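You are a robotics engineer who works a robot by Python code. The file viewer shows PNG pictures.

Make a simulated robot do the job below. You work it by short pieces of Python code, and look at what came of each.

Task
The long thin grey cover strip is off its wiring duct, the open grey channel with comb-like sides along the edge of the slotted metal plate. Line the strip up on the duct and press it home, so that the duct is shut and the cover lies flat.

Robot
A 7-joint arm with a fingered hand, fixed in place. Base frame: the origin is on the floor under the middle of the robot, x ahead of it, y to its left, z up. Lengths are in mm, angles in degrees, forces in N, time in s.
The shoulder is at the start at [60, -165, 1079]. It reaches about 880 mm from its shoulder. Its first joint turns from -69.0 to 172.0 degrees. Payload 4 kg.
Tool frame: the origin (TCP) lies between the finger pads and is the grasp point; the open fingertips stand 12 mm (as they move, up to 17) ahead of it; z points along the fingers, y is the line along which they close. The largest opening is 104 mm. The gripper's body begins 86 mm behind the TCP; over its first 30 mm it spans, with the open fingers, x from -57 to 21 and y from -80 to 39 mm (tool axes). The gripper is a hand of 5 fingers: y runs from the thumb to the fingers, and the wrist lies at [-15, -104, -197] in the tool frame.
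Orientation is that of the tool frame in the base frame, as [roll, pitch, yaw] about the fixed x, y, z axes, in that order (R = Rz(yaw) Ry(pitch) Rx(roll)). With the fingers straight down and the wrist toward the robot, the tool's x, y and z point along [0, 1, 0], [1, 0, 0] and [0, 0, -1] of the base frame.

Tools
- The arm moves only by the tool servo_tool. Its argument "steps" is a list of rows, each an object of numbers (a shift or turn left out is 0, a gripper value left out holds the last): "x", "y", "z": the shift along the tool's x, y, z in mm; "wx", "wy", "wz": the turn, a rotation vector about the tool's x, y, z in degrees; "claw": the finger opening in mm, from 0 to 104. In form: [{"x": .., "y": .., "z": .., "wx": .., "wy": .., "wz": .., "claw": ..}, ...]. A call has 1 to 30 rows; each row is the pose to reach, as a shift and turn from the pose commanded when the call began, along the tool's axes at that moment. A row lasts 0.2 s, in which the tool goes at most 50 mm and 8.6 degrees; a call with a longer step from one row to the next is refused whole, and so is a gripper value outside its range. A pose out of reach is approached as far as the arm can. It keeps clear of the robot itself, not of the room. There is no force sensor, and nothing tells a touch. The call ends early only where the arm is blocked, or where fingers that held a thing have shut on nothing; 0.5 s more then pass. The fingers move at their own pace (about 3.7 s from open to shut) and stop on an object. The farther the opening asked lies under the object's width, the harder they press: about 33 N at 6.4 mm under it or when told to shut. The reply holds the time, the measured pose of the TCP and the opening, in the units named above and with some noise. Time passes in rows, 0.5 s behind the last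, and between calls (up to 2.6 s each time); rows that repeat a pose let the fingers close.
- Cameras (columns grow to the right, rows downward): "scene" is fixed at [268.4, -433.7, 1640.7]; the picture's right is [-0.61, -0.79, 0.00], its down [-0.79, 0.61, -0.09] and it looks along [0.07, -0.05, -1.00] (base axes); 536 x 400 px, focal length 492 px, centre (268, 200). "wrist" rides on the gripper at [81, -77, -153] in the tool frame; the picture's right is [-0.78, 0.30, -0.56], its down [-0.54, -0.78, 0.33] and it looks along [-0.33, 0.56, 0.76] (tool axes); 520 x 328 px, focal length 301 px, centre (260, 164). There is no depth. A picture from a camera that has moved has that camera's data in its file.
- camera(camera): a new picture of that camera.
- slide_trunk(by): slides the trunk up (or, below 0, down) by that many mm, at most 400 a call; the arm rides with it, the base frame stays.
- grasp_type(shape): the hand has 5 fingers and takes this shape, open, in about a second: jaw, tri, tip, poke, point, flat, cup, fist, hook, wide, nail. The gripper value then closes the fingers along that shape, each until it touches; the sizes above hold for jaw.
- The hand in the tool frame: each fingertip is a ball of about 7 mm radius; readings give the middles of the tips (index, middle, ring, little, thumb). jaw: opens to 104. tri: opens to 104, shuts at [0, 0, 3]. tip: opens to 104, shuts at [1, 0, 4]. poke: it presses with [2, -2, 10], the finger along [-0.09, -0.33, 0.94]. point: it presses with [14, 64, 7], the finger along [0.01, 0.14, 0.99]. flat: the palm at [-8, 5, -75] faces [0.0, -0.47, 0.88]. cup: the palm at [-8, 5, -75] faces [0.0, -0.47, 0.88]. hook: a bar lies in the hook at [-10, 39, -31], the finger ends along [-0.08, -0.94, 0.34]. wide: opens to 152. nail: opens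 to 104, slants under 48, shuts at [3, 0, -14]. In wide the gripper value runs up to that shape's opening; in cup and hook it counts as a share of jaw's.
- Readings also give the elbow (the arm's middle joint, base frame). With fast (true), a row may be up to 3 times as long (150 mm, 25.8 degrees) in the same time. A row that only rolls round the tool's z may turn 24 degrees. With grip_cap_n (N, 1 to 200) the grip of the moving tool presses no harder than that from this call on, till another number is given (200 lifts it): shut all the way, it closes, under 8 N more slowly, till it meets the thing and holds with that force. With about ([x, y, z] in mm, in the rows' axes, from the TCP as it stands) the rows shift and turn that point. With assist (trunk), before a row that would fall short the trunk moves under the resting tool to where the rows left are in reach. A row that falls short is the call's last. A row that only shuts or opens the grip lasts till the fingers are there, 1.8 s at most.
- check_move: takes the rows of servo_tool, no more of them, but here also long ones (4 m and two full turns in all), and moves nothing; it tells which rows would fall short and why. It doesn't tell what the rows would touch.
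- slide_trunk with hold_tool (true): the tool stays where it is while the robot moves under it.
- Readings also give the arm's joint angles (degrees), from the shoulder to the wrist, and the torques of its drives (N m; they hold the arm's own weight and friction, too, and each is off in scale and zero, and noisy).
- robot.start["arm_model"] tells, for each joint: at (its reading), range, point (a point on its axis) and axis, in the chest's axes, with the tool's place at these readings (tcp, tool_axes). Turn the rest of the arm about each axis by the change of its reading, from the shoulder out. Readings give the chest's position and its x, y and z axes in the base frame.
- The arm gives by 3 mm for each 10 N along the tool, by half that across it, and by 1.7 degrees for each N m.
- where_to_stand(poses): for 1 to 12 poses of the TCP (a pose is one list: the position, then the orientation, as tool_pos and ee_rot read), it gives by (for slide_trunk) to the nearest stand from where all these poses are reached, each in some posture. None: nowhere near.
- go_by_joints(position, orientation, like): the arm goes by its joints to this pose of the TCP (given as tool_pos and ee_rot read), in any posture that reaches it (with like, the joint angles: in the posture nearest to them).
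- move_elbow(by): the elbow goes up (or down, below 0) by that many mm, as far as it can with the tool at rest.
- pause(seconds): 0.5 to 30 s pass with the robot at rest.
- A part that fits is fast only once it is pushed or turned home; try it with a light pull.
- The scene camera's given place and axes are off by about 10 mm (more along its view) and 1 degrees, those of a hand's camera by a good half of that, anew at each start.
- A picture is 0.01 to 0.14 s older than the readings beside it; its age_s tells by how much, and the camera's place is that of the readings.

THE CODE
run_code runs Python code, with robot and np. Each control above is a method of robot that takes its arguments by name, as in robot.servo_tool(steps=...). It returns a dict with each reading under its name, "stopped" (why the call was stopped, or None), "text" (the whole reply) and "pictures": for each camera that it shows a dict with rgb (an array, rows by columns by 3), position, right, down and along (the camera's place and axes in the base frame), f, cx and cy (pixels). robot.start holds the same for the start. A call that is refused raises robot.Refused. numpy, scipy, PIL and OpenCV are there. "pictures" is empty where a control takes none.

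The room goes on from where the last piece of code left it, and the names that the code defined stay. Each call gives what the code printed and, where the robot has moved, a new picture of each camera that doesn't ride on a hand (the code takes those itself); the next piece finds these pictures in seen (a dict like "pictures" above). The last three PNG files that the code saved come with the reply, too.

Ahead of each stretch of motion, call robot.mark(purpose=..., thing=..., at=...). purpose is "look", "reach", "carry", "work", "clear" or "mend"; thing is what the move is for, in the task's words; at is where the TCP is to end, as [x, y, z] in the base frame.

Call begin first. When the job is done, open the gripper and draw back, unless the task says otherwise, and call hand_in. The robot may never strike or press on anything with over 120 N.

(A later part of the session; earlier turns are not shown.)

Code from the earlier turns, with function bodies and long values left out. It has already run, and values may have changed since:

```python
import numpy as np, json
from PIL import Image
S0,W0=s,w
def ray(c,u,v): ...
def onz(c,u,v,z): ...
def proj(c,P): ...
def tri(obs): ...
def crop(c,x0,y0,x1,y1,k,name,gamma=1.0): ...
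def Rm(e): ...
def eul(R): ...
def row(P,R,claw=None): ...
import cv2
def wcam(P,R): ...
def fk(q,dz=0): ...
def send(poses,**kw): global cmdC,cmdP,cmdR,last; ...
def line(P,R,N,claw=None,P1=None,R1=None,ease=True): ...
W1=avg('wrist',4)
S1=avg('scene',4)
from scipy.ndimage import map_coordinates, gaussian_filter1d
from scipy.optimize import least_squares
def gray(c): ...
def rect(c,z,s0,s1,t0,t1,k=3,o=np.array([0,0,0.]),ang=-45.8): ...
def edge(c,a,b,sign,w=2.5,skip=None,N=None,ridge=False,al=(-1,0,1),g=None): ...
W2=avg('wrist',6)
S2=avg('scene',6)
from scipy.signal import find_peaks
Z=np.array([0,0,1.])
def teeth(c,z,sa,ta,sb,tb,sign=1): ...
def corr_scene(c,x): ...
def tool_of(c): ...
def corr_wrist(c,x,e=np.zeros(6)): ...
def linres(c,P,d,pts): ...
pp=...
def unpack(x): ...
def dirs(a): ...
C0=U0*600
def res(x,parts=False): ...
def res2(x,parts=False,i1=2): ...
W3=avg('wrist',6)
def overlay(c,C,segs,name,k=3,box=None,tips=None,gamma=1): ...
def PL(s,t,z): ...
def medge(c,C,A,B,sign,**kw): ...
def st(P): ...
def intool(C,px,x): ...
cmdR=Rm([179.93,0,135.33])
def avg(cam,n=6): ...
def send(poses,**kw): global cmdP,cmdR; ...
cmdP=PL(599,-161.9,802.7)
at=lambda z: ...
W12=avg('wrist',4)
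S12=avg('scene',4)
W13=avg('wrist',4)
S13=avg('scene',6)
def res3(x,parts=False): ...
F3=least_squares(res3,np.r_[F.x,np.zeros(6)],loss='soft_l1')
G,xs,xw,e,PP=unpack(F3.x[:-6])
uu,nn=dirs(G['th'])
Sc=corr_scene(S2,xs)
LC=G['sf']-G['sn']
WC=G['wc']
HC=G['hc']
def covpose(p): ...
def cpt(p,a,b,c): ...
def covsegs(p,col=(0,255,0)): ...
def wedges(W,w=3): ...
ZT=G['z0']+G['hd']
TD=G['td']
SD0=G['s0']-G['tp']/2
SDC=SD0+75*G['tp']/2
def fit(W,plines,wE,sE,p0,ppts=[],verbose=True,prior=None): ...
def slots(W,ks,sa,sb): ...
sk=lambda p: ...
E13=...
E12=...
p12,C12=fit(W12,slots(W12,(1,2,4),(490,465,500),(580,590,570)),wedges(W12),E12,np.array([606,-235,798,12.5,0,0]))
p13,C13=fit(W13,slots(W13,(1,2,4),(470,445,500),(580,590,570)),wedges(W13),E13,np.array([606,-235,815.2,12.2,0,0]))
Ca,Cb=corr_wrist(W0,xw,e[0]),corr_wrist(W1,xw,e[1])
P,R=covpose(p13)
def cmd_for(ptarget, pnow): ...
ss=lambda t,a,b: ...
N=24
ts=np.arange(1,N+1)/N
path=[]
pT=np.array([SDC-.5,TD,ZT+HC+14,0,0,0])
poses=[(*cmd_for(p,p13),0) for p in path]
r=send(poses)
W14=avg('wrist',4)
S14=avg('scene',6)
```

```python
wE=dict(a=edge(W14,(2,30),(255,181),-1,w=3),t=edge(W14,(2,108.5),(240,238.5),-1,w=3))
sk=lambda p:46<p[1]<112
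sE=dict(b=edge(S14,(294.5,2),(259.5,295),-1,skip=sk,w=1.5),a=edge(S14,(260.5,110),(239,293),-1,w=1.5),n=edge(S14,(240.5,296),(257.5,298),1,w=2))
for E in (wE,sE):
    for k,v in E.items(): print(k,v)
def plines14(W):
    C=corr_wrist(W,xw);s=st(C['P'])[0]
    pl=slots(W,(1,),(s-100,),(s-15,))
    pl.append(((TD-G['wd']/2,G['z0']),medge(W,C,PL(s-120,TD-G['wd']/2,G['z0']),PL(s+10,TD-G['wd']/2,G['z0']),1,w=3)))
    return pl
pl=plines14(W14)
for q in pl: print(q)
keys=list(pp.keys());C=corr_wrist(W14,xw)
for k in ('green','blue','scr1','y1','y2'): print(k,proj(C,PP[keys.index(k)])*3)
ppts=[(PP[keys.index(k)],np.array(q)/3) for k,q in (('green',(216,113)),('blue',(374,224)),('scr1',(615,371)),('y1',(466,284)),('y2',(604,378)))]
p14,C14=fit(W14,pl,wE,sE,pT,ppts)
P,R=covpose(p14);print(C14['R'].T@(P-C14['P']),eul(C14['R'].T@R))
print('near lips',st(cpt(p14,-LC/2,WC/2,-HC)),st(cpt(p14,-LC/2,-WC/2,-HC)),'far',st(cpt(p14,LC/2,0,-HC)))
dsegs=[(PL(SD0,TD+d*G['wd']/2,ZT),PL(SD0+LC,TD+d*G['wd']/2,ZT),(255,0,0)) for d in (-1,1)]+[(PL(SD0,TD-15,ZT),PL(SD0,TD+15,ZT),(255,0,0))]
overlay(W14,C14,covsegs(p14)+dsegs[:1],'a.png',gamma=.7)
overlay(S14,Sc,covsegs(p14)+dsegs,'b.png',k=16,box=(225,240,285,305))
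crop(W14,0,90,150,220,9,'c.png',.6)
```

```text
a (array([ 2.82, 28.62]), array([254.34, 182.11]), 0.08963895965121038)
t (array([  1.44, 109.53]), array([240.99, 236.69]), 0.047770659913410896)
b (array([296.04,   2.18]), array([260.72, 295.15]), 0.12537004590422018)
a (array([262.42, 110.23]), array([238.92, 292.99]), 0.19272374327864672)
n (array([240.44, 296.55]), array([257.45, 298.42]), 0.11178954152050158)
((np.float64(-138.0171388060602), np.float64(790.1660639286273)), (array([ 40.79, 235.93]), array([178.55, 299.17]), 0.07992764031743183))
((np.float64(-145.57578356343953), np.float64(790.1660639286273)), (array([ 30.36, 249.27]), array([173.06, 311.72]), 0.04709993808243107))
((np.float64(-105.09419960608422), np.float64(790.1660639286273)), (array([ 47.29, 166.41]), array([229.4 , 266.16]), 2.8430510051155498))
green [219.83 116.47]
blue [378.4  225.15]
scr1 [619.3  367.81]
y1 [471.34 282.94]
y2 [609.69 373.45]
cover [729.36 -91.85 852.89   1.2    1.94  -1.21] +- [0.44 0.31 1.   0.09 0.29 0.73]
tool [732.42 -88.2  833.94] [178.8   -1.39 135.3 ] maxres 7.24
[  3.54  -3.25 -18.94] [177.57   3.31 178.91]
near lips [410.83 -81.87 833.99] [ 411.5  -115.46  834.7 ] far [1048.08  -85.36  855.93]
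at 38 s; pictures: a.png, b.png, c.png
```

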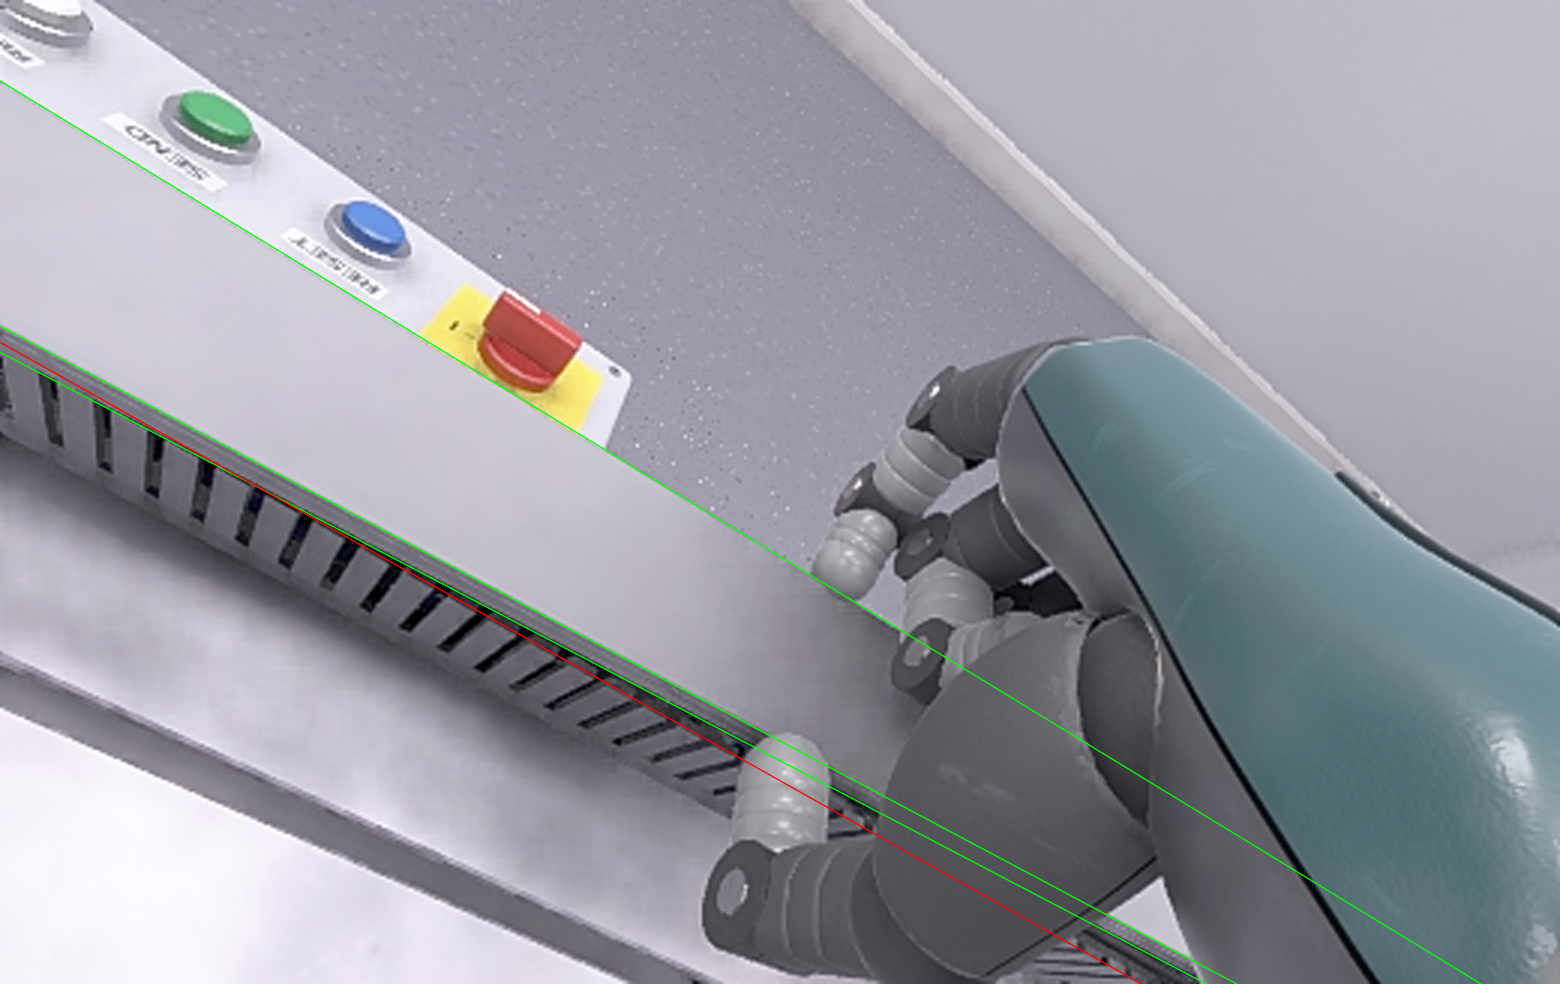

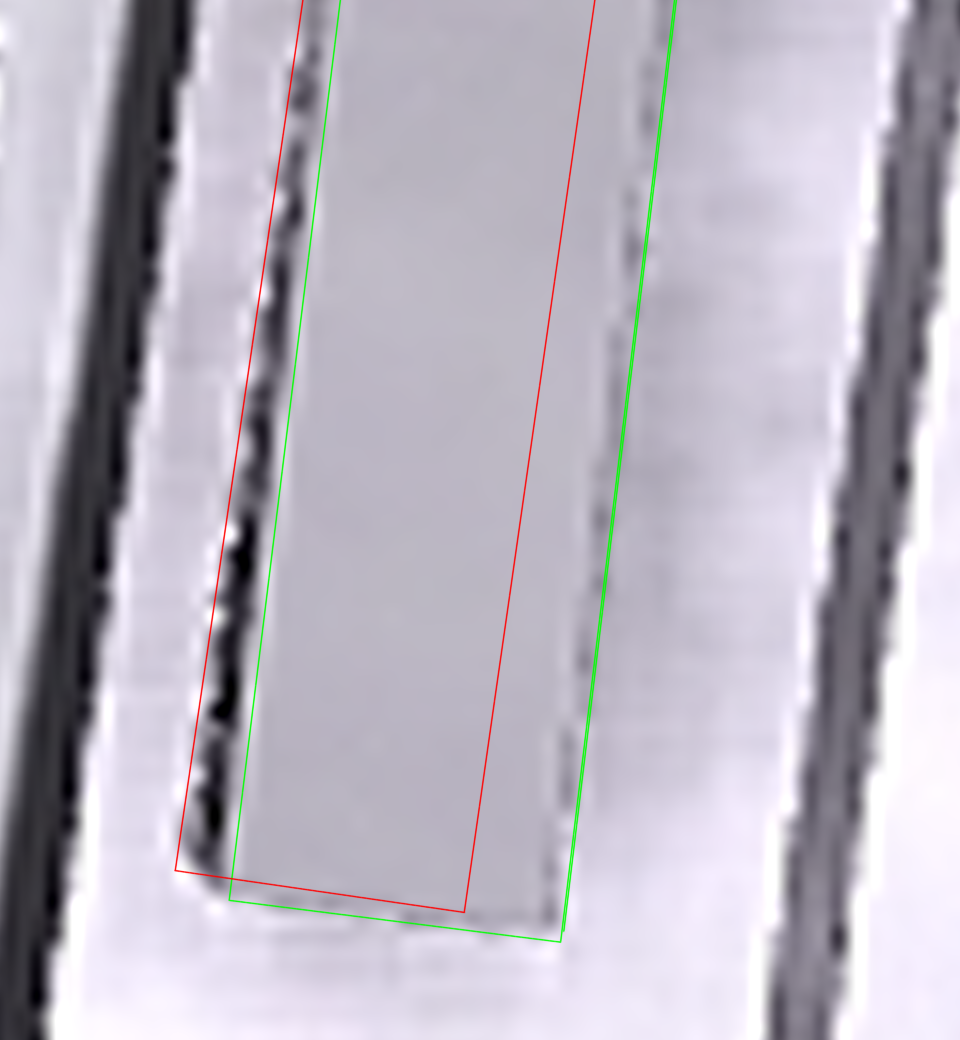

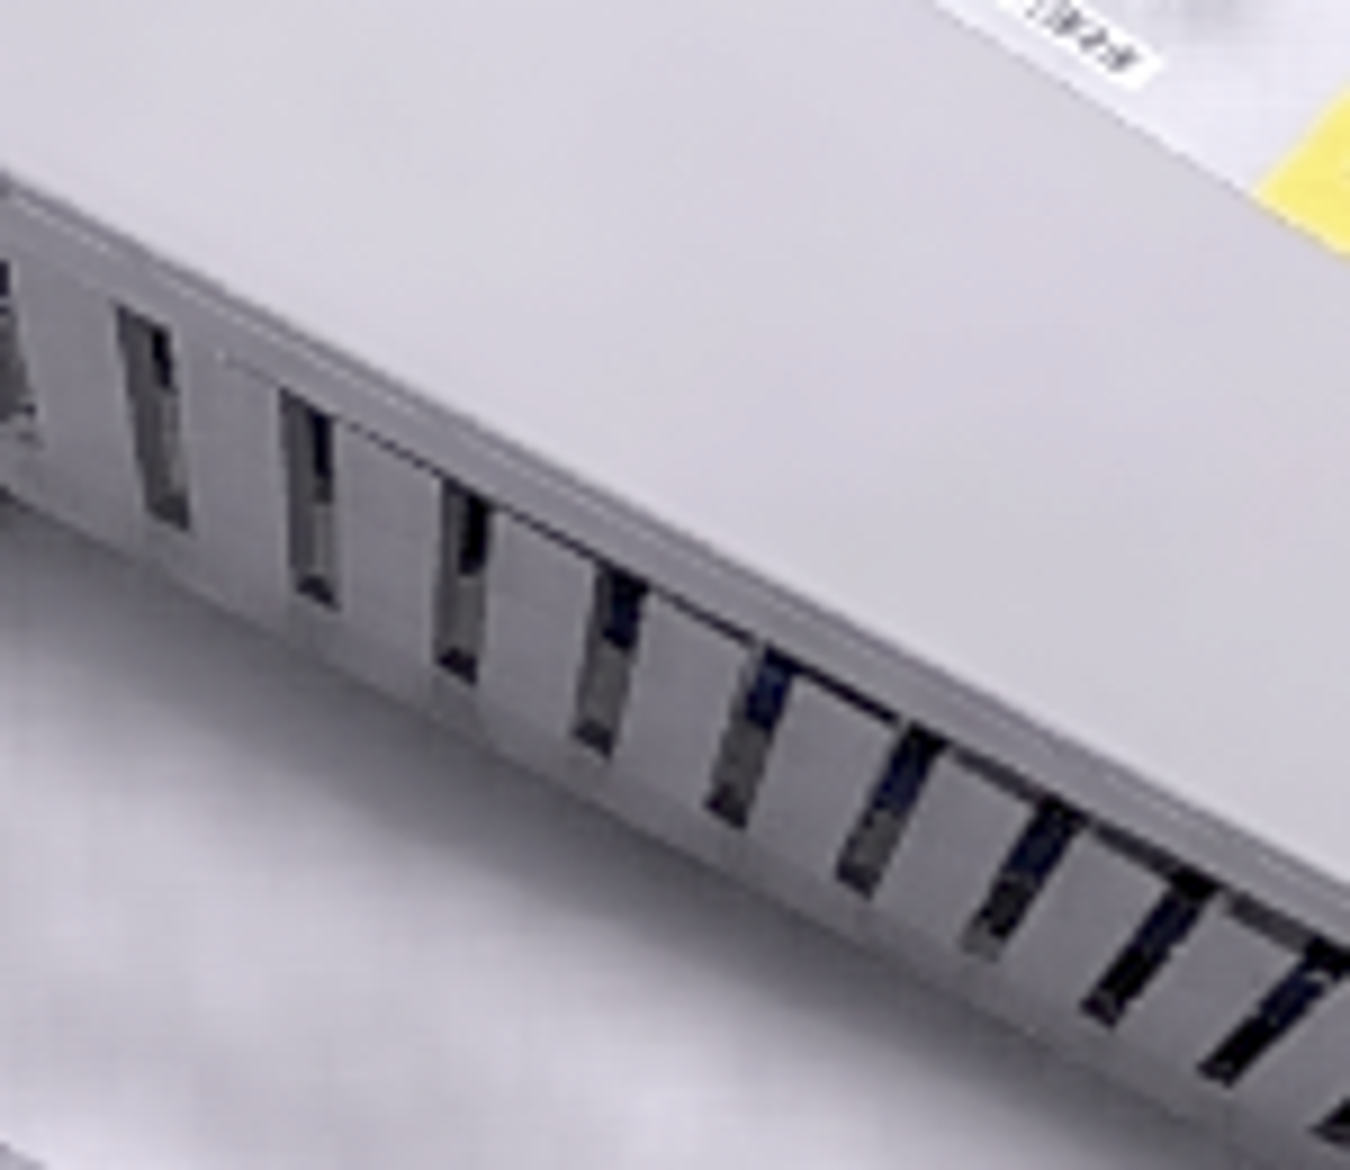

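```python
TW=TD-G['wd']/2
def wallrect(W,C,sa,sb,za=785,zb=850,k=8,t=None):
    S_,Z_=np.meshgrid(np.arange(sa,sb,1/k),np.arange(zb,za,-1/k))
    P=C0+(S_[...,None]-600)*uu+(TW if t is None else t)*nn+Z_[...,None]*Z;q=proj(C,P).astype(np.float32)-.5
    return cv2.remap(W['rgb'],q[...,0],q[...,1],cv2.INTER_CUBIC)
def campose(W,pl,ppts=[]):
    def f(x):
        C=corr_wrist(W,xw,x-1);s0=st(C['P'])[0];o=[]
        for (t,z),v in pl: o+=list(np.array(linres(C,PL(s0,t,z),uu,v[:2]))/.25)
        for P_,q in ppts: o+=list((proj(C,P_)-q)/.8)
        return np.r_[o,(x-1)/[.8,.8,.8,.12,.12,.12]]
    F=least_squares(f,np.ones(6),loss='soft_l1');return corr_wrist(W,xw,F.x-1)
C3=corr_wrist(W3,xw,F3.x[-6:])
def slotbottoms(W,C,ids,zb=797.6,sign=1):
    g=gray(W);out=[]
    def samp(P): q=proj(C,P);return map_coordinates(g,[q[...,1]-.5,q[...,0]-.5],order=1,mode='nearest')
    for i in ids:
        s=SD0+i*G['tp'];ds=np.arange(-4,4.01,.05)
        pr=np.mean([samp(np.array([PL(s+d,TW,z) for d in ds])) for z in np.arange(zb+3,zb+15,1.)],0)
        d=gaussian_filter1d(pr,5,order=1);thr=(pr[:15].mean()+pr[-15:].mean())/2*0.85
        idx=np.where(pr<thr)[0]
        if len(idx)<10: continue
        sc=s+(ds[idx[0]]+ds[idx[-1]])/2;dz=np.arange(-4,4,.05)
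        pz=np.mean([samp(np.array([PL(sc+a,TW,zb+z) for z in dz])) for a in (-.7,0,.7)],0)
        zc=zb+dz[np.argmin(sign*gaussian_filter1d(pz,10,order=1))]
        out.append((i,sc-s,zc,proj(C,PL(sc,TW,zc))))
    return out
o=slotbottoms(W3,C3,range(8,21),sign=-1);print(np.array([q[:3] for q in o]).T)
Cx=campose(W14,pl[:2],ppts)
o=slotbottoms(W14,Cx,range(22,39));print(np.array([q[:3] for q in o]).T)
g=lambda a:(255*(a/255.)**.6).astype(np.uint8)
Image.fromarray(g(np.vstack([wallrect(W3,C3,SD0+5*G['tp'],SD0+5*G['tp']+170),wallrect(W14,Cx,SD0+20*G['tp'],SD0+20*G['tp']+170)]))).save('a.png')
# scene outline: dark ridge against known edges
sk=lambda p:140<p[1]<205
for S,p in ((S12,p12),(S13,p13)):
    for sgn in (1,-1):
        A,Bq=proj(Sc,cpt(p,230,sgn*WC/2,0)),proj(Sc,cpt(p,-240,sgn*WC/2,0));v=edge(S,A,Bq,-1,ridge=True,w=1.5,skip=sk);print(sgn,v[0]-A,v[1]-Bq,v[2])
        A,Bq=proj(Sc,cpt(p,-275,sgn*WC/2,0)),proj(Sc,cpt(p,-315,sgn*WC/2,0));v=edge(S,A,Bq,-sgn,w=1.5);print('   step',v[0]-A,v[1]-Bq)
```

```text
[[  8.     9.    10.    11.    12.    13.    14.    15.    16.    17.
   18.  ]
 [ -0.3   -0.38  -0.23  -0.32  -0.33  -0.5   -0.5   -0.58  -0.33  -0.58
   -0.7 ]
 [798.7  798.85 798.85 798.85 798.95 798.75 799.   798.6  798.5  798.9
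  798.85]]
[[ 22.    23.    24.    25.    26.    27.    28.    29.    30.    31.
   32.    33.    34.    35.    36.    37.    38.  ]
 [ -0.23  -0.1   -0.15  -0.1   -0.05  -0.05  -0.02  -0.1   -0.08  -0.02
    0.02   0.05   0.1    0.05   0.     0.15   0.23]
 [798.55 798.75 798.9  798.95 798.65 798.85 798.55 798.65 799.35 799.25
  798.75 798.3  798.35 798.35 798.85 799.7  798.65]]
1 [-0.29  0.03] [-0.29  0.03] 0.18700114500762044
   step [-0.15  0.01] [ 0.13 -0.01]
-1 [-0.62  0.06] [-0.02  0.  ] 0.20217129683318286
   step [-0.02  0.  ] [-0.06  0.01]
1 [-0.47  0.04] [-0.44  0.04] 0.24037930356356818
   step [-0.16  0.01] [ 0.14 -0.01]
-1 [-0.69  0.06] [ 0.23 -0.02] 0.24137818374593512
   step [-0.16  0.01] [-0.14  0.01]
at 38 s; pictures: a.png
```

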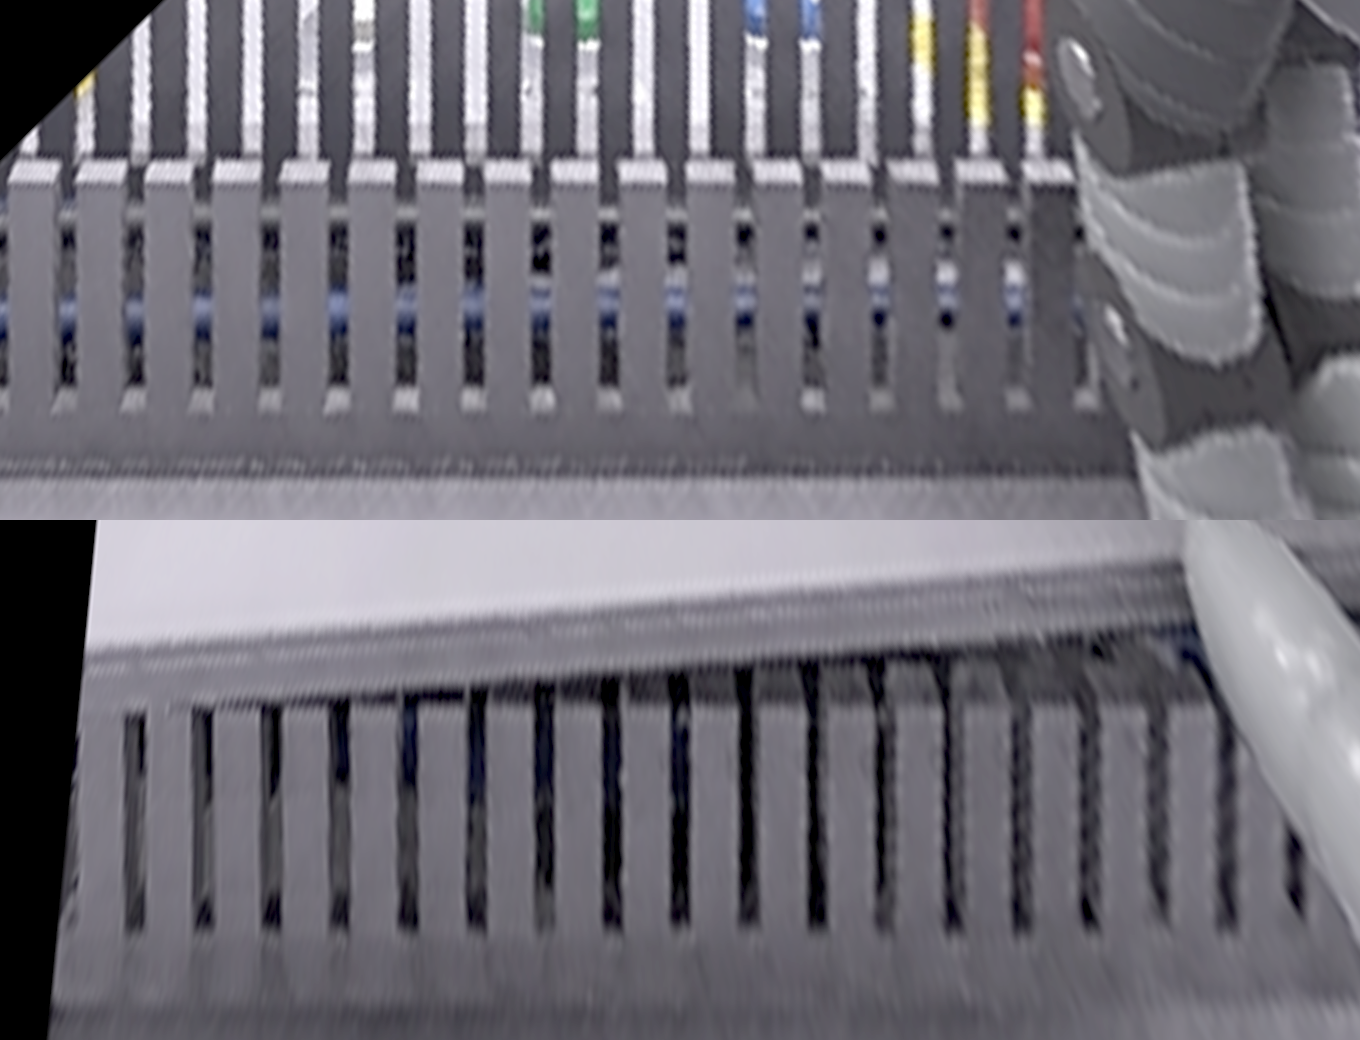

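```python
def fitcov(C,wE,sE,p0,hand=None,sw=.3,verbose=True,extra=None):
    def f(x,parts=False):
        p=p0+x-1;P,R=covpose(p);h=LC/2;w=WC/2
        L=dict(a=(cpt(p,0,w,0),R[:,0]),t=(cpt(p,0,-w,0),R[:,0]),l=(cpt(p,0,-w,-HC),R[:,0]),n=(cpt(p,-h,0,0),R[:,1]),f=(cpt(p,h,0,0),R[:,1]));L['b']=L['t']
        o={}
        sC=st(C['P'])[0]-p[0]
        for k,v in wE.items(): o['w'+k]=np.array(linres(C,L[k[0]][0]+(R[:,0]*sC if k[0] in 'atl' else 0),L[k[0]][1],v[:2]))/.15
        for k,v in sE.items(): o['s'+k]=np.array(linres(Sc,*L[k[0]],v[:2]))/sw
        if hand is not None: o['h']=(C['R'].T@(P-C['P'])-hand)/[1,.6,.6]
        if extra: o['x']=extra(p)
        o['p']=(x-1)/[20,20,20,5,5,3]
        return o if parts else np.concatenate(list(o.values()))
    F=least_squares(f,np.ones(6),loss='soft_l1');p=p0+F.x-1
    if verbose:
        print('cover',p,'+-',np.sqrt(np.diag(np.linalg.inv(F.jac.T@F.jac))));print({k:v.round(1).tolist() for k,v in f(F.x,True).items()})
        P,R=covpose(p);print('in hand',C['R'].T@(P-C['P']),eul(C['R'].T@R),'tool',st(C['P']),eul(C['R']))
        print('lip level: near',st(cpt(p,-LC/2,0,-HC))-[SD0,TD,ZT],'mid',st(cpt(p,0,0,-HC))-[SDC,TD,ZT],'far',st(cpt(p,LC/2,0,-HC))-[2*SDC-SD0,TD,ZT])
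    return p
def ductpts(W,C,ids):
    return [(PL(SD0+i*G['tp'],TW,798.8),q) for i,ds,z,q in slotbottoms(W,C,ids) if abs(ds)<2.5 and abs(z-798.8)<3]
C14=campose(W14,pl[:2],ppts+ductpts(W14,Cx,range(22,39)))
wE['l']=edge(W14,(55,145.5),(235,242),-1,w=2)
sE=dict(b=edge(S14,(282,112),(259.7,295),-1,w=1.5,ridge=True),a=edge(S14,(245.5,240),(239,293),-1,w=1.5),n=edge(S14,(240.5,296),(257.5,298),-1,w=2,ridge=True),
 b2=edge(S14,(294.5,2),(289.3,46),1,w=2),a2=edge(S14,(260.5,110),(250,200),-1,w=1.5,ridge=True))
for E in (wE,sE):
    for k,v in E.items(): print(k,v)
p14=fitcov(C14,wE,{k:v for k,v in sE.items() if k!='a2'},pT,hand=np.array([3,-1.1,-15.4]))
overlay(S14,Sc,covsegs(p14)+dsegs,'b.png',k=16,box=(225,240,285,305))
overlay(S14,Sc,covsegs(p14)+dsegs,'a.png',k=16,box=(255,0,315,55))
overlay(W14,C14,covsegs(p14)+dsegs[:1],'c.png',k=14,box=(320,280,410,328),gamma=.6)
```

```text
a (array([ 2.82, 28.62]), array([254.34, 182.11]), 0.08963895965121038)
t (array([  1.44, 109.53]), array([240.99, 236.69]), 0.047770659913410896)
l (array([ 55.03, 145.44]), array([235.88, 240.37]), 0.08082413180136738)
b (array([282.08, 112.01]), array([259.8 , 295.01]), 0.1845149013739582)
a (array([245.69, 240.02]), array([238.86, 292.98]), 0.08731013069309729)
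n (array([240.51, 295.9 ]), array([257.54, 297.7 ]), 0.1521769902771028)
b2 (array([294.48,   2.  ]), array([289.1 ,  45.98]), 0.10825603263105185)
a2 (array([261.63, 110.13]), array([250.57, 200.07]), 0.1368700265064155)
cover [730.45 -90.05 849.8    1.35   1.43   0.71] +- [0.36 0.19 0.39 0.07 0.14 0.4 ]
{'wa': [-0.1, -0.4], 'wt': [0.0, -0.6], 'wl': [0.3, 1.6], 'sb': [1.7, -0.4], 'sa': [0.4, -0.9], 'sn': [-0.3, 0.4], 'sb2': [-0.4, -0.9], 'h': [-0.2, -0.8, -0.3], 'p': [0.0, 0.0, 0.0, 0.3, 0.3, 0.2]}
in hand [  2.8   -1.61 -15.58] [179.63   2.97 178.75] tool [732.81 -88.15 834.18] [178.95  -1.56 135.28]
lip level: near [ 0.89 -7.34  6.68] mid [ 0.44  0.19 14.65] far [-0.01  7.72 22.61]
at 38 s; pictures: b.png, a.png, c.png
```

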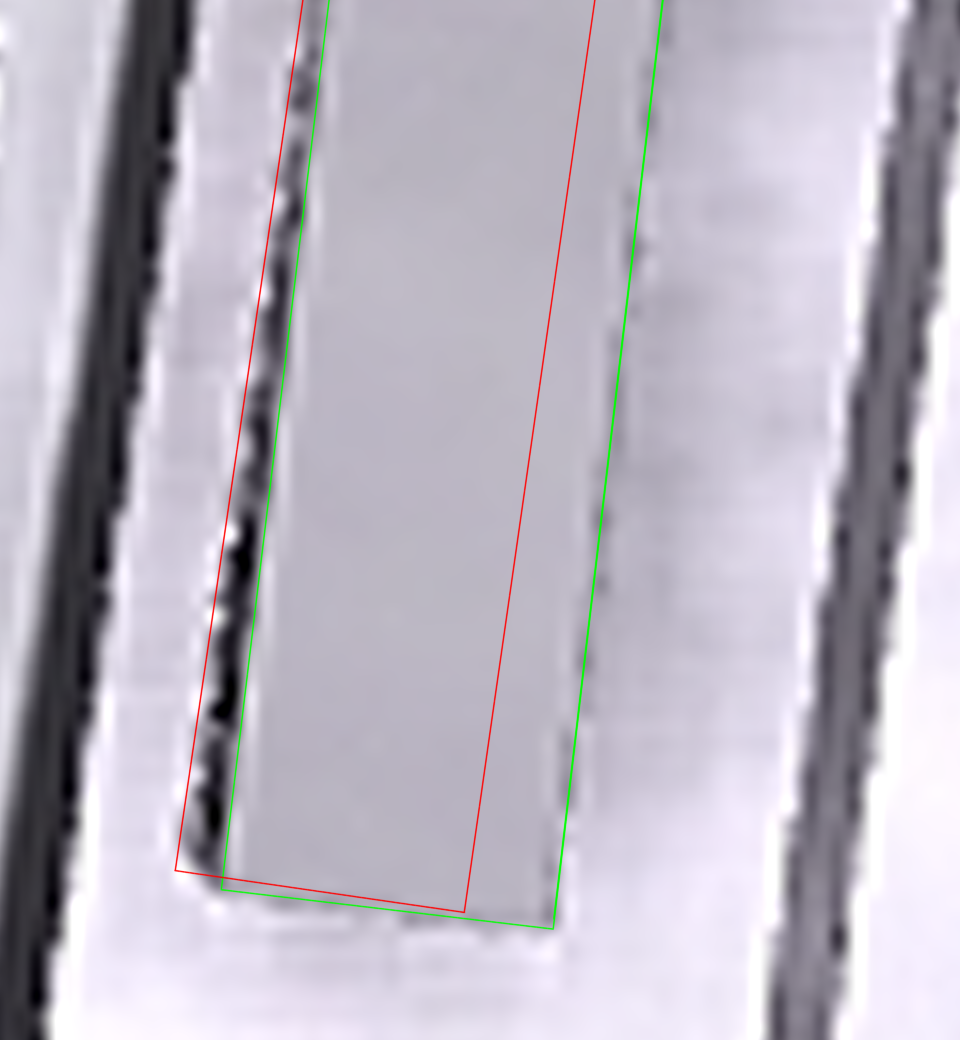

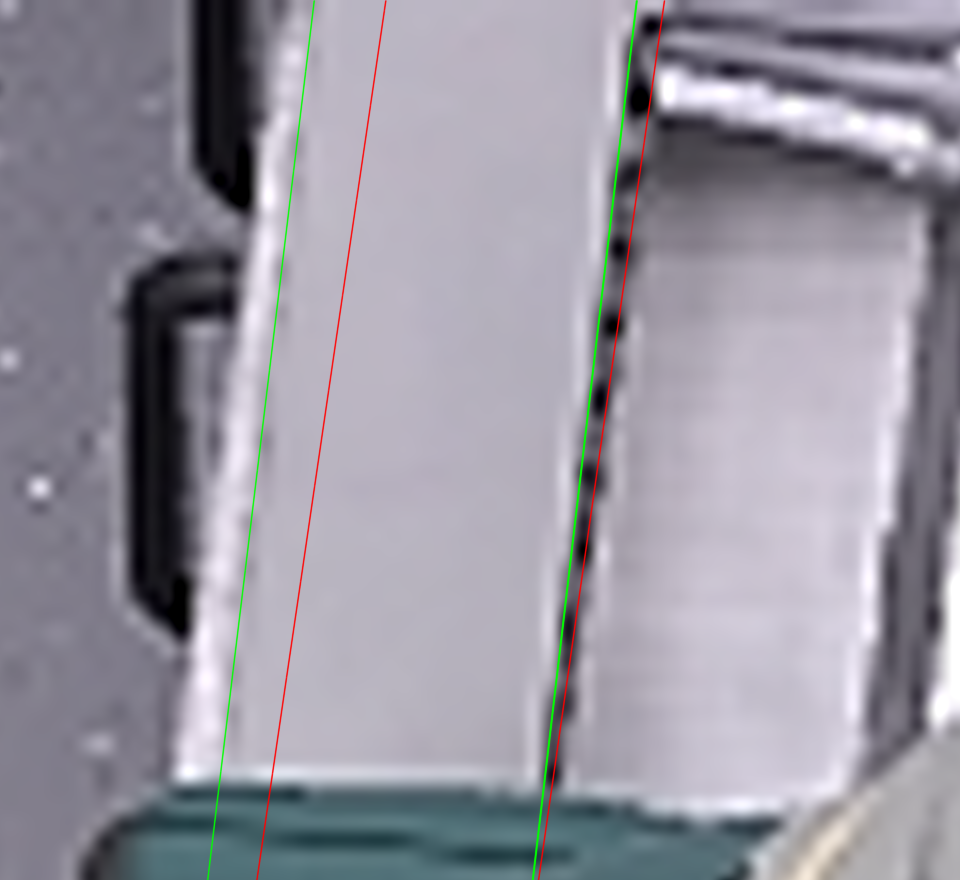

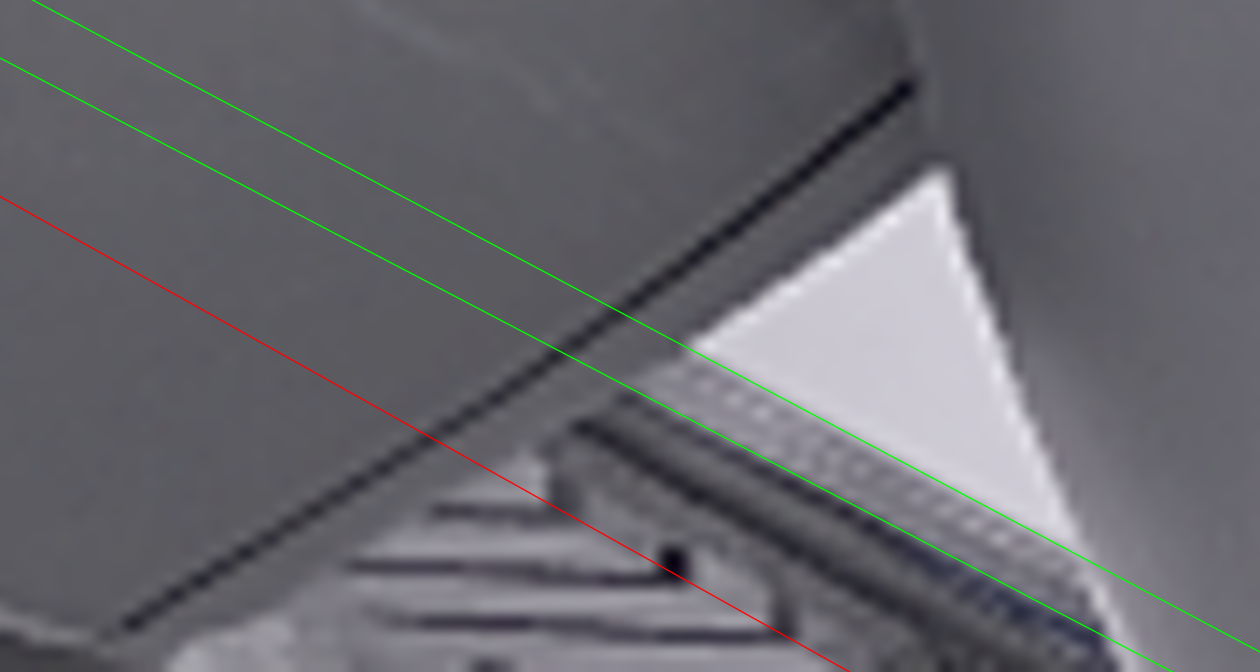

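```python
def goto_cover(pt,pnow,N=5,claw=0):
    P,R=cmd_for(pt,pnow);return send(line(P,R,N,claw=claw))
pT=np.array([SDC,TD,ZT+HC+4.5,0,0.1,0.2])
r=goto_cover(pT,p14,6)
def look(p0,hand=np.array([2.8,-1.4,-15.5]),w=4):
    W=avg('wrist',4);S=avg('scene',8);W['r']=last
    C=corr_wrist(W,xw);s=st(C['P'])[0]
    pl=slots(W,(1,),(s-100,),(s-15,))
    # panel points by template matching from W14
    pts=[]
    for P_,q in ppts:
        g0=gray(W14).astype(np.float32);g1=gray(W).astype(np.float32);q1=proj(C,P_)+q-proj(C14,P_)
        if not(12<q1[0]<500 and 12<q1[1]<310): continue
        up=lambda g,c,n:cv2.resize(cv2.getRectSubPix(g,(n,n),(float(c[0]-.5),float(c[1]-.5))),None,fx=5,fy=5,interpolation=cv2.INTER_CUBIC)
        m=cv2.matchTemplate(up(g1,q1,23),up(g0,q,11),cv2.TM_CCOEFF_NORMED);_,mx,_,loc=cv2.minMaxLoc(m)
        if mx>.85: pts.append((P_,q1+(np.array(loc)-30)/5))
    C=campose(W,pl,pts);i0=int((s-130-SD0)/G['tp'])+1
    for it in range(2): C=campose(W,pl,pts+ductpts(W,C,range(i0,i0+15)))
    print('panel pts',len(pts))
    return W,S,C
def covedges(W,S,C,p0,w=4):
    o=st(C['P'])[0]-p0[0]
    wE=dict(a=medge(W,C,cpt(p0,o-140,WC/2,0),cpt(p0,o-15,WC/2,0),-1,w=w),t=medge(W,C,cpt(p0,o-130,-WC/2,0),cpt(p0,o-5,-WC/2,0),-1,w=w))
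    sE={}
    for k,sg,a,b in (('b',-1,-15,-312),('a',1,-15,-312),('b2',-1,180,110),('a2',1,180,110)):
        sE[k]=edge(S,proj(Sc,cpt(p0,a,sg*WC/2,0)),proj(Sc,cpt(p0,b,sg*WC/2,0)),-1,ridge=True,w=2.5)
    sE['n']=edge(S,proj(Sc,cpt(p0,-LC/2,14,0)),proj(Sc,cpt(p0,-LC/2,-14,0)),-1,ridge=True,w=2)
    print({k:round(v[2],2) for k,v in {**{'w'+a:b for a,b in wE.items()},**sE}.items()})
    return wE,sE
def show(W,S,C,p):
    overlay(W,C,covsegs(p)[:2],'a.png',gamma=.7)
    overlay(S,Sc,covsegs(p)+dsegs,'t1.png',k=14,box=(225,240,275,305));overlay(S,Sc,covsegs(p)+dsegs,'t2.png',k=14,box=(260,0,310,65))
    Image.fromarray(np.hstack([np.array(Image.open('t1.png')),np.array(Image.open('t2.png'))])).save('b.png')
    s=st(C['P'])[0];Image.fromarray((255*(wallrect(W,C,s-145,s+25)/255.)**.6).astype(np.uint8)).save('c.png')
    import os;os.remove('t1.png');os.remove('t2.png')
W15,S15,C15=look(pT);wE,sE=covedges(W15,S15,C15,pT)
p15=fitcov(C15,wE,sE,pT,hand=np.array([2.8,-1.4,-15.5]));show(W15,S15,C15,p15)
```

```text
cmd [ 448.57 -586.47  823.76] [179.54, -2.91, 133.8] stopped None
clock: 39.0
tool_pos: [448.7, -586.4, 824.9]
ee_rot: [179.3, -2.6, 134.0]
opening: 29.6
shape: nail
fingertips: [[2.1, 20.6, -13.6], [-9.1, -3.7, -57.0], [-24.4, -4.1, -64.2], [-37.0, -6.3, -70.0], [1.4, -24.1, -14.8]]
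joint angles: [67.1, 82.5, -73.2, 53.5, 128.9, -76.7, -79.5]
joint torques: [8.69, 7.14, 5.28, -0.01, 0.87, 0.15, -0.02]
elbow: [123.4, -500.1, 1060.5]
joints allow a turn about the tool's z of: [230.0, -30.0]
trunk travel left (down, up): [-574.0, 336.0]
chest position: [2.1, -5.3, 1079.0]
chest axes: [[1.0, 0.0, -0.0015], [0.0, 1.0, 0.0049], [0.0015, -0.0049, 1.0]]
panel pts 5
{'wa': 0.08, 'wt': 0.05, 'b': 0.13, 'a': 0.14, 'b2': 0.14, 'a2': 0.16, 'n': 0.11}
cover [729.87 -90.73 840.07   0.16   0.13   0.01] +- [0.33 0.2  0.42 0.06 0.14 0.42]
{'wa': [-0.1, 0.1], 'wt': [0.2, -0.4], 'sb': [0.9, -0.2], 'sa': [0.4, 0.5], 'sb2': [1.2, 0.0], 'sa2': [0.0, -0.3], 'sn': [0.1, -0.0], 'h': [-0.1, -0.7, -1.1], 'p': [-0.0, -0.0, 0.0, 0.0, 0.0, -0.1]}
in hand [  2.66  -1.85 -16.14] [179.23   2.84 178.71] tool [731.8  -88.72 823.84] [179.28  -2.72 134.02]
lip level: near [-0.04 -1.45  4.17] mid [-0.31 -0.59  4.91] far [-0.57  0.28  5.65]
at 39 s; pictures: scene, a.png, b.png, c.png
```

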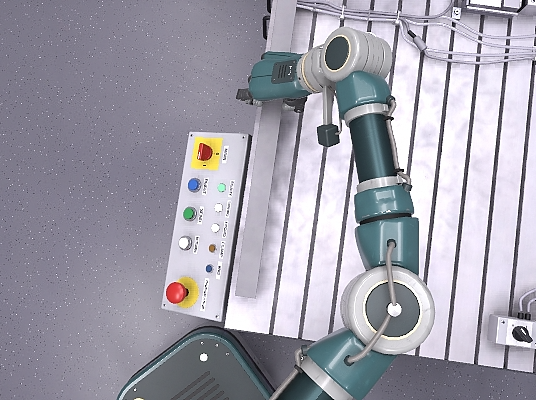

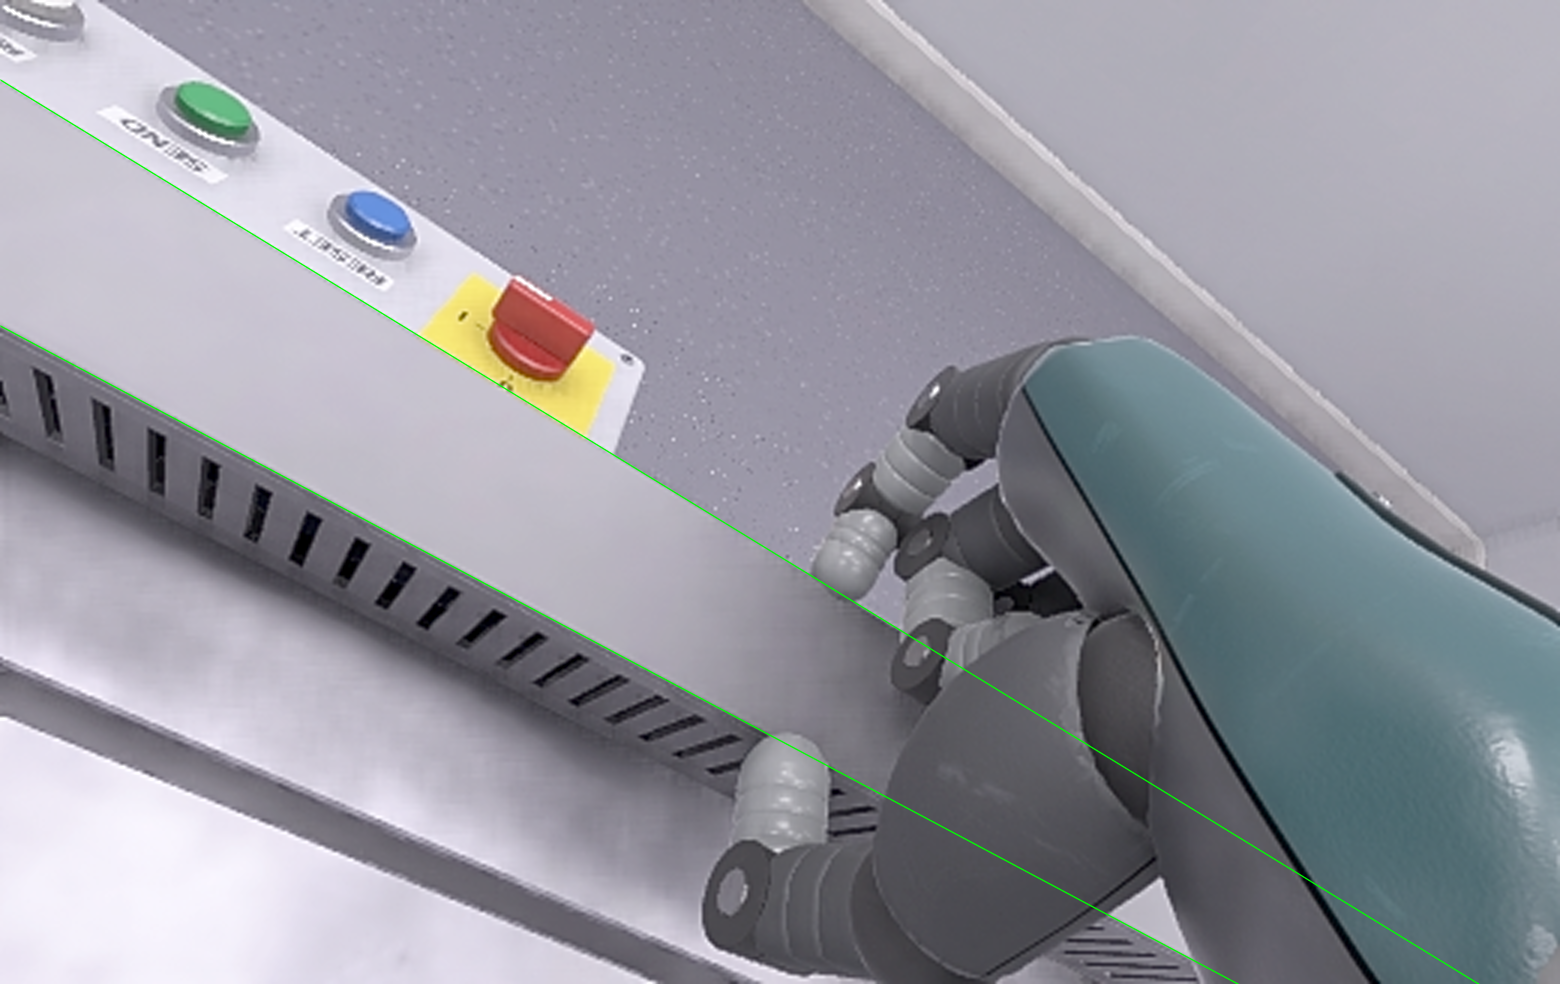

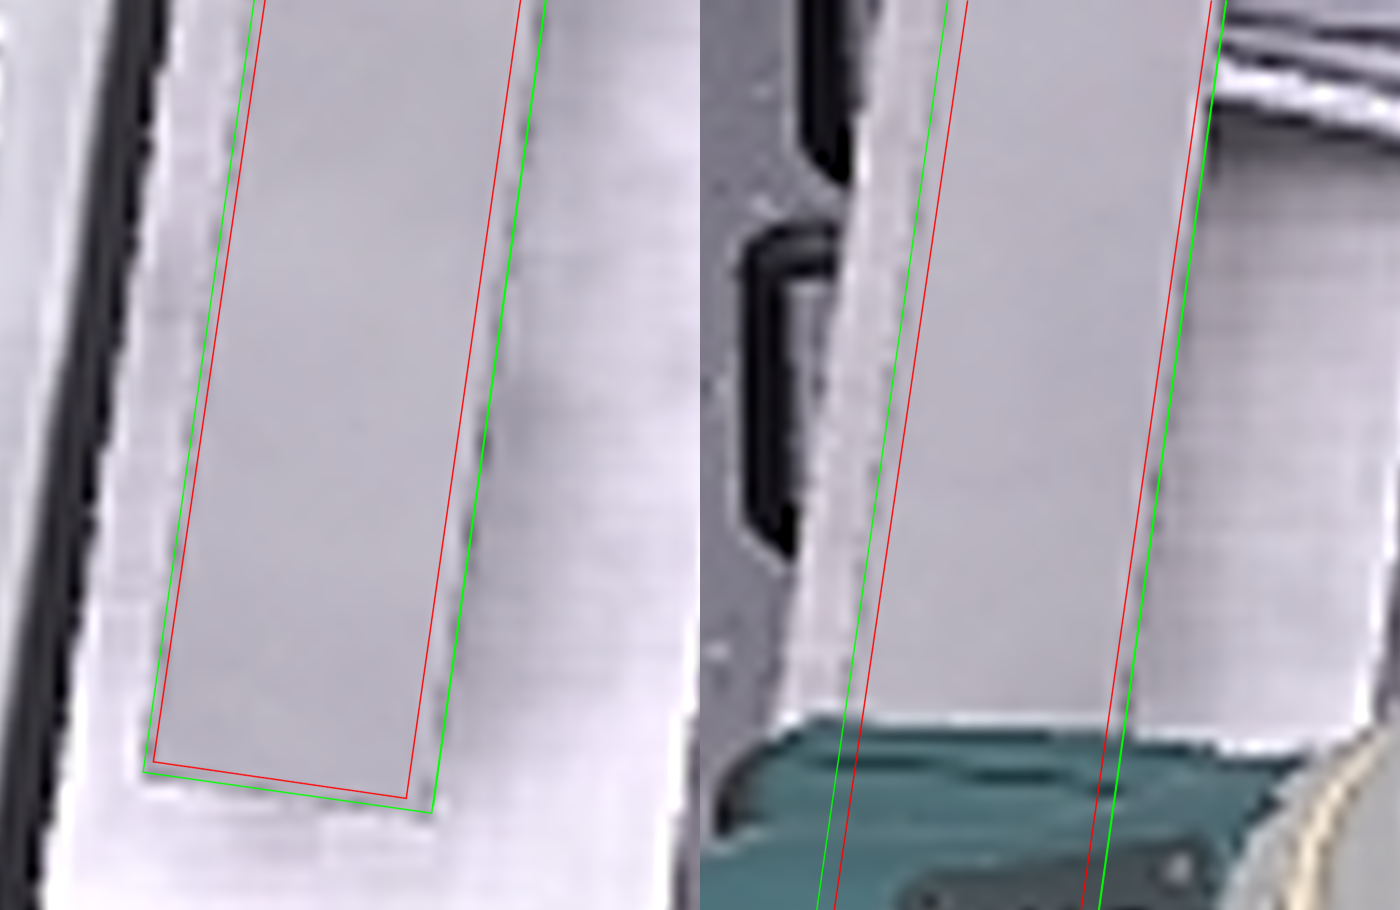

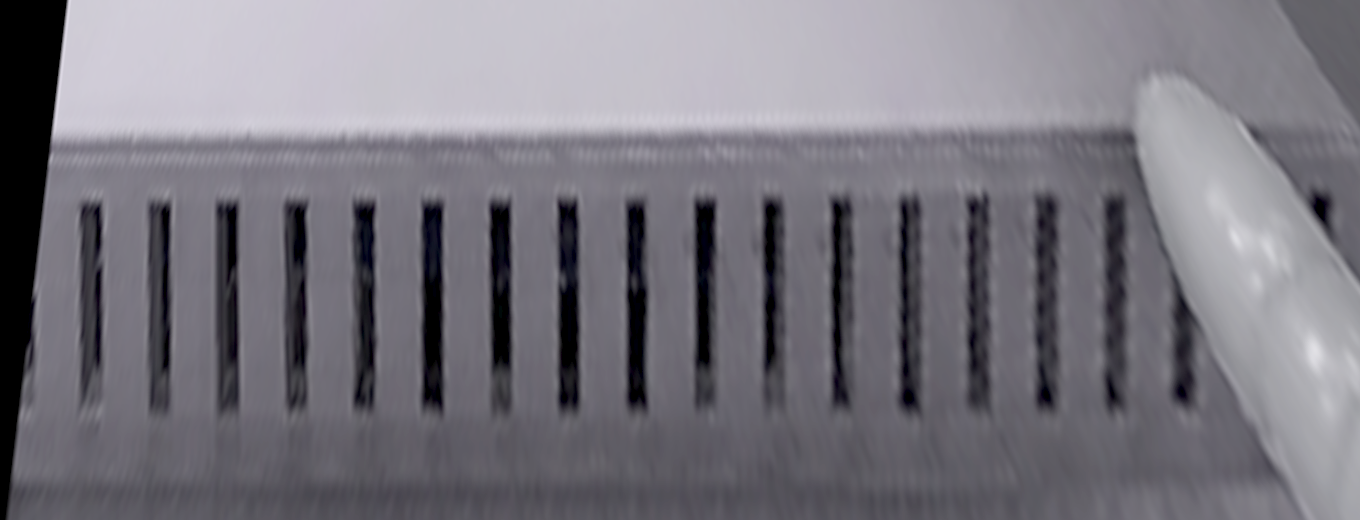

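```python
def tprof(S,C,z,sa,sb,tt):
    g=gray(S);sv=np.arange(sa,sb,.5)
    P=C0+(sv[:,None,None]-600)*uu+tt[None,:,None]*nn+Z*z;q=proj(C,P)
    return sv,map_coordinates(g,[q[...,1]-.5,q[...,0]-.5],order=1,mode='nearest')
tt=np.arange(-22,22.01,.1)
for S,sa,sb in ((S1,415,500),(S1,500,585),(S1,585,660),(S2,680,760),(S2,760,840),(S2,840,900)):
    sv,I=tprof(S,Sc,ZT,sa,sb,TD+tt);ph=np.cos(2*np.pi*(sv-G['s0'])/G['tp'])
    amp=((I-I.mean(0))*ph[:,None]).mean(0);on=I[ph>.5].mean(0);d=gaussian_filter1d(on,5,order=1)
    l=(tt<-10)&(tt>-18);rr=(tt>10)&(tt<18);cen=lambda m:(tt[m]*np.clip(amp[m]-amp[m].max()/3,0,None)).sum()/np.clip(amp[m]-amp[m].max()/3,0,None).sum()
    print(sa,sb,'teeth',round(cen(l),2),round(cen(rr),2),'inner edges',tt[l][d[l].argmin()].round(2),tt[rr][d[rr].argmax()].round(2))
for sa,sb in ((415,500),(500,585),(585,660),(660,710),(840,890)):
    sv,I=tprof(S15,Sc,p15[2],sa,sb,TD+tt);d=gaussian_filter1d(I.mean(0),8,order=2);l=(tt<-13)&(tt>-20.5);rr=(tt>13)&(tt<20.5)
    a,b=tt[l][d[l].argmax()],tt[rr][d[rr].argmax()];print('cover',sa,sb,a.round(2),b.round(2),((a+b)/2).round(2))
for W,C,sa,sb in ((W3,C3,480,590),(W2,corr_wrist(W2,xw,e[2]),420,600)):
    sv,I=tprof(W,C,ZT,sa,sb,TD+tt);ph=np.cos(2*np.pi*(sv-G['s0'])/G['tp']);on=I[ph>.5].mean(0);d=gaussian_filter1d(on,2,order=1)
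    print([ (tt[i].round(1),d[i].round(1)) for i in find_peaks(np.abs(d),height=1.0)[0]])
```

```text
415 500 teeth -13.98 13.08 inner edges -12.9 12.9
500 585 teeth -14.09 13.23 inner edges -12.9 12.9
585 660 teeth -14.19 13.26 inner edges -13.0 12.8
680 760 teeth -14.1 13.53 inner edges -12.9 13.0
760 840 teeth -14.18 13.52 inner edges -12.9 12.8
840 900 teeth -14.21 13.61 inner edges -12.9 12.7
cover 415 500 -18.1 15.4 -1.35
cover 500 585 -17.9 15.4 -1.25
cover 585 660 -17.9 15.8 -1.05
cover 660 710 -17.9 16.0 -0.95
cover 840 890 -17.1 16.7 -0.2
[(np.float64(-15.0), np.float64(10.5)), (np.float64(-12.7), np.float64(-10.3)), (np.float64(-11.3), np.float64(2.7)), (np.float64(13.1), np.float64(10.6)), (np.float64(15.3), np.float64(-5.3))]
[(np.float64(-21.3), np.float64(1.0)), (np.float64(-15.1), np.float64(9.3)), (np.float64(-12.8), np.float64(-8.7)), (np.float64(-8.1), np.float64(-1.7)), (np.float64(-4.5), np.float64(1.5)), (np.float64(-2.8), np.float64(2.1)), (np.float64(8.1), np.float64(-1.9)), (np.float64(12.9), np.float64(9.6)), (np.float64(15.1), np.float64(3.5))]
at 39 s; pictures: none, as the robot has not moved
```

```python
pn=p15.copy();pn[1]=TD-.65
poses=[(*cmd_for(np.array([SDC,TD,ZT+HC+h,0,.05,0]),pn),0) for h in (3.8,2.5,1.2,0,-1.2,-2.4,-3.5)]
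r=send(poses)
pT=np.array([SDC,TD,ZT+HC-2,0,0,0])
W16,S16,C16=look(pT);wE,sE=covedges(W16,S16,C16,pT)
p16=fitcov(C16,wE,sE,pT,hand=None);show(W16,S16,C16,p16)
```

```text
cmd [ 449.24 -586.23  815.34] [179.55, -2.99, 133.65] stopped None
clock: 40.6
tool_pos: [450.2, -586.0, 817.5]
ee_rot: [179.7, -2.6, 133.5]
opening: 30.6
shape: nail
fingertips: [[1.7, 21.1, -15.6], [-9.1, -3.7, -57.0], [-24.4, -4.1, -64.2], [-37.0, -6.3, -70.0], [1.5, -24.2, -16.5]]
joint angles: [66.2, 82.2, -73.3, 53.5, 128.9, -75.6, -79.4]
joint torques: [6.6, 6.35, 3.4, -0.97, 0.2, -0.06, -0.08]
elbow: [120.7, -498.2, 1057.6]
joints allow a turn about the tool's z of: [230.0, -30.0]
trunk travel left (down, up): [-574.0, 336.0]
chest position: [1.3, -4.8, 1079.8]
chest axes: [[1.0, 0.0002, -0.0013], [-0.0001, 1.0, 0.0043], [0.0013, -0.0043, 1.0]]
panel pts 5
{'wa': 0.09, 'wt': 0.13, 'b': 0.13, 'a': 0.13, 'b2': 0.15, 'a2': 0.12, 'n': 0.12}
cover [730.32 -89.74 835.77  -0.23   0.18  -0.84] +- [0.35 0.22 0.57 0.07 0.19 0.61]
{'wa': [-0.7, 1.1], 'wt': [1.0, -3.6], 'sb': [0.7, -0.6], 'sa': [0.1, -0.2], 'sb2': [1.2, -0.4], 'sa2': [-0.0, -0.3], 'sn': [-0.0, 0.0], 'p': [0.0, 0.0, 0.1, -0.0, 0.0, -0.3]}
in hand [  2.58  -2.01 -18.37] [178.76   2.77 178.56] tool [732.12 -87.68 817.31] [179.66  -2.6  133.47]
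lip level: near [ 0.41  1.55 -0.4 ] mid [0.15 0.28 0.61] far [-0.12 -0.98  1.62]
at 41 s; pictures: scene, a.png, b.png, c.png
```

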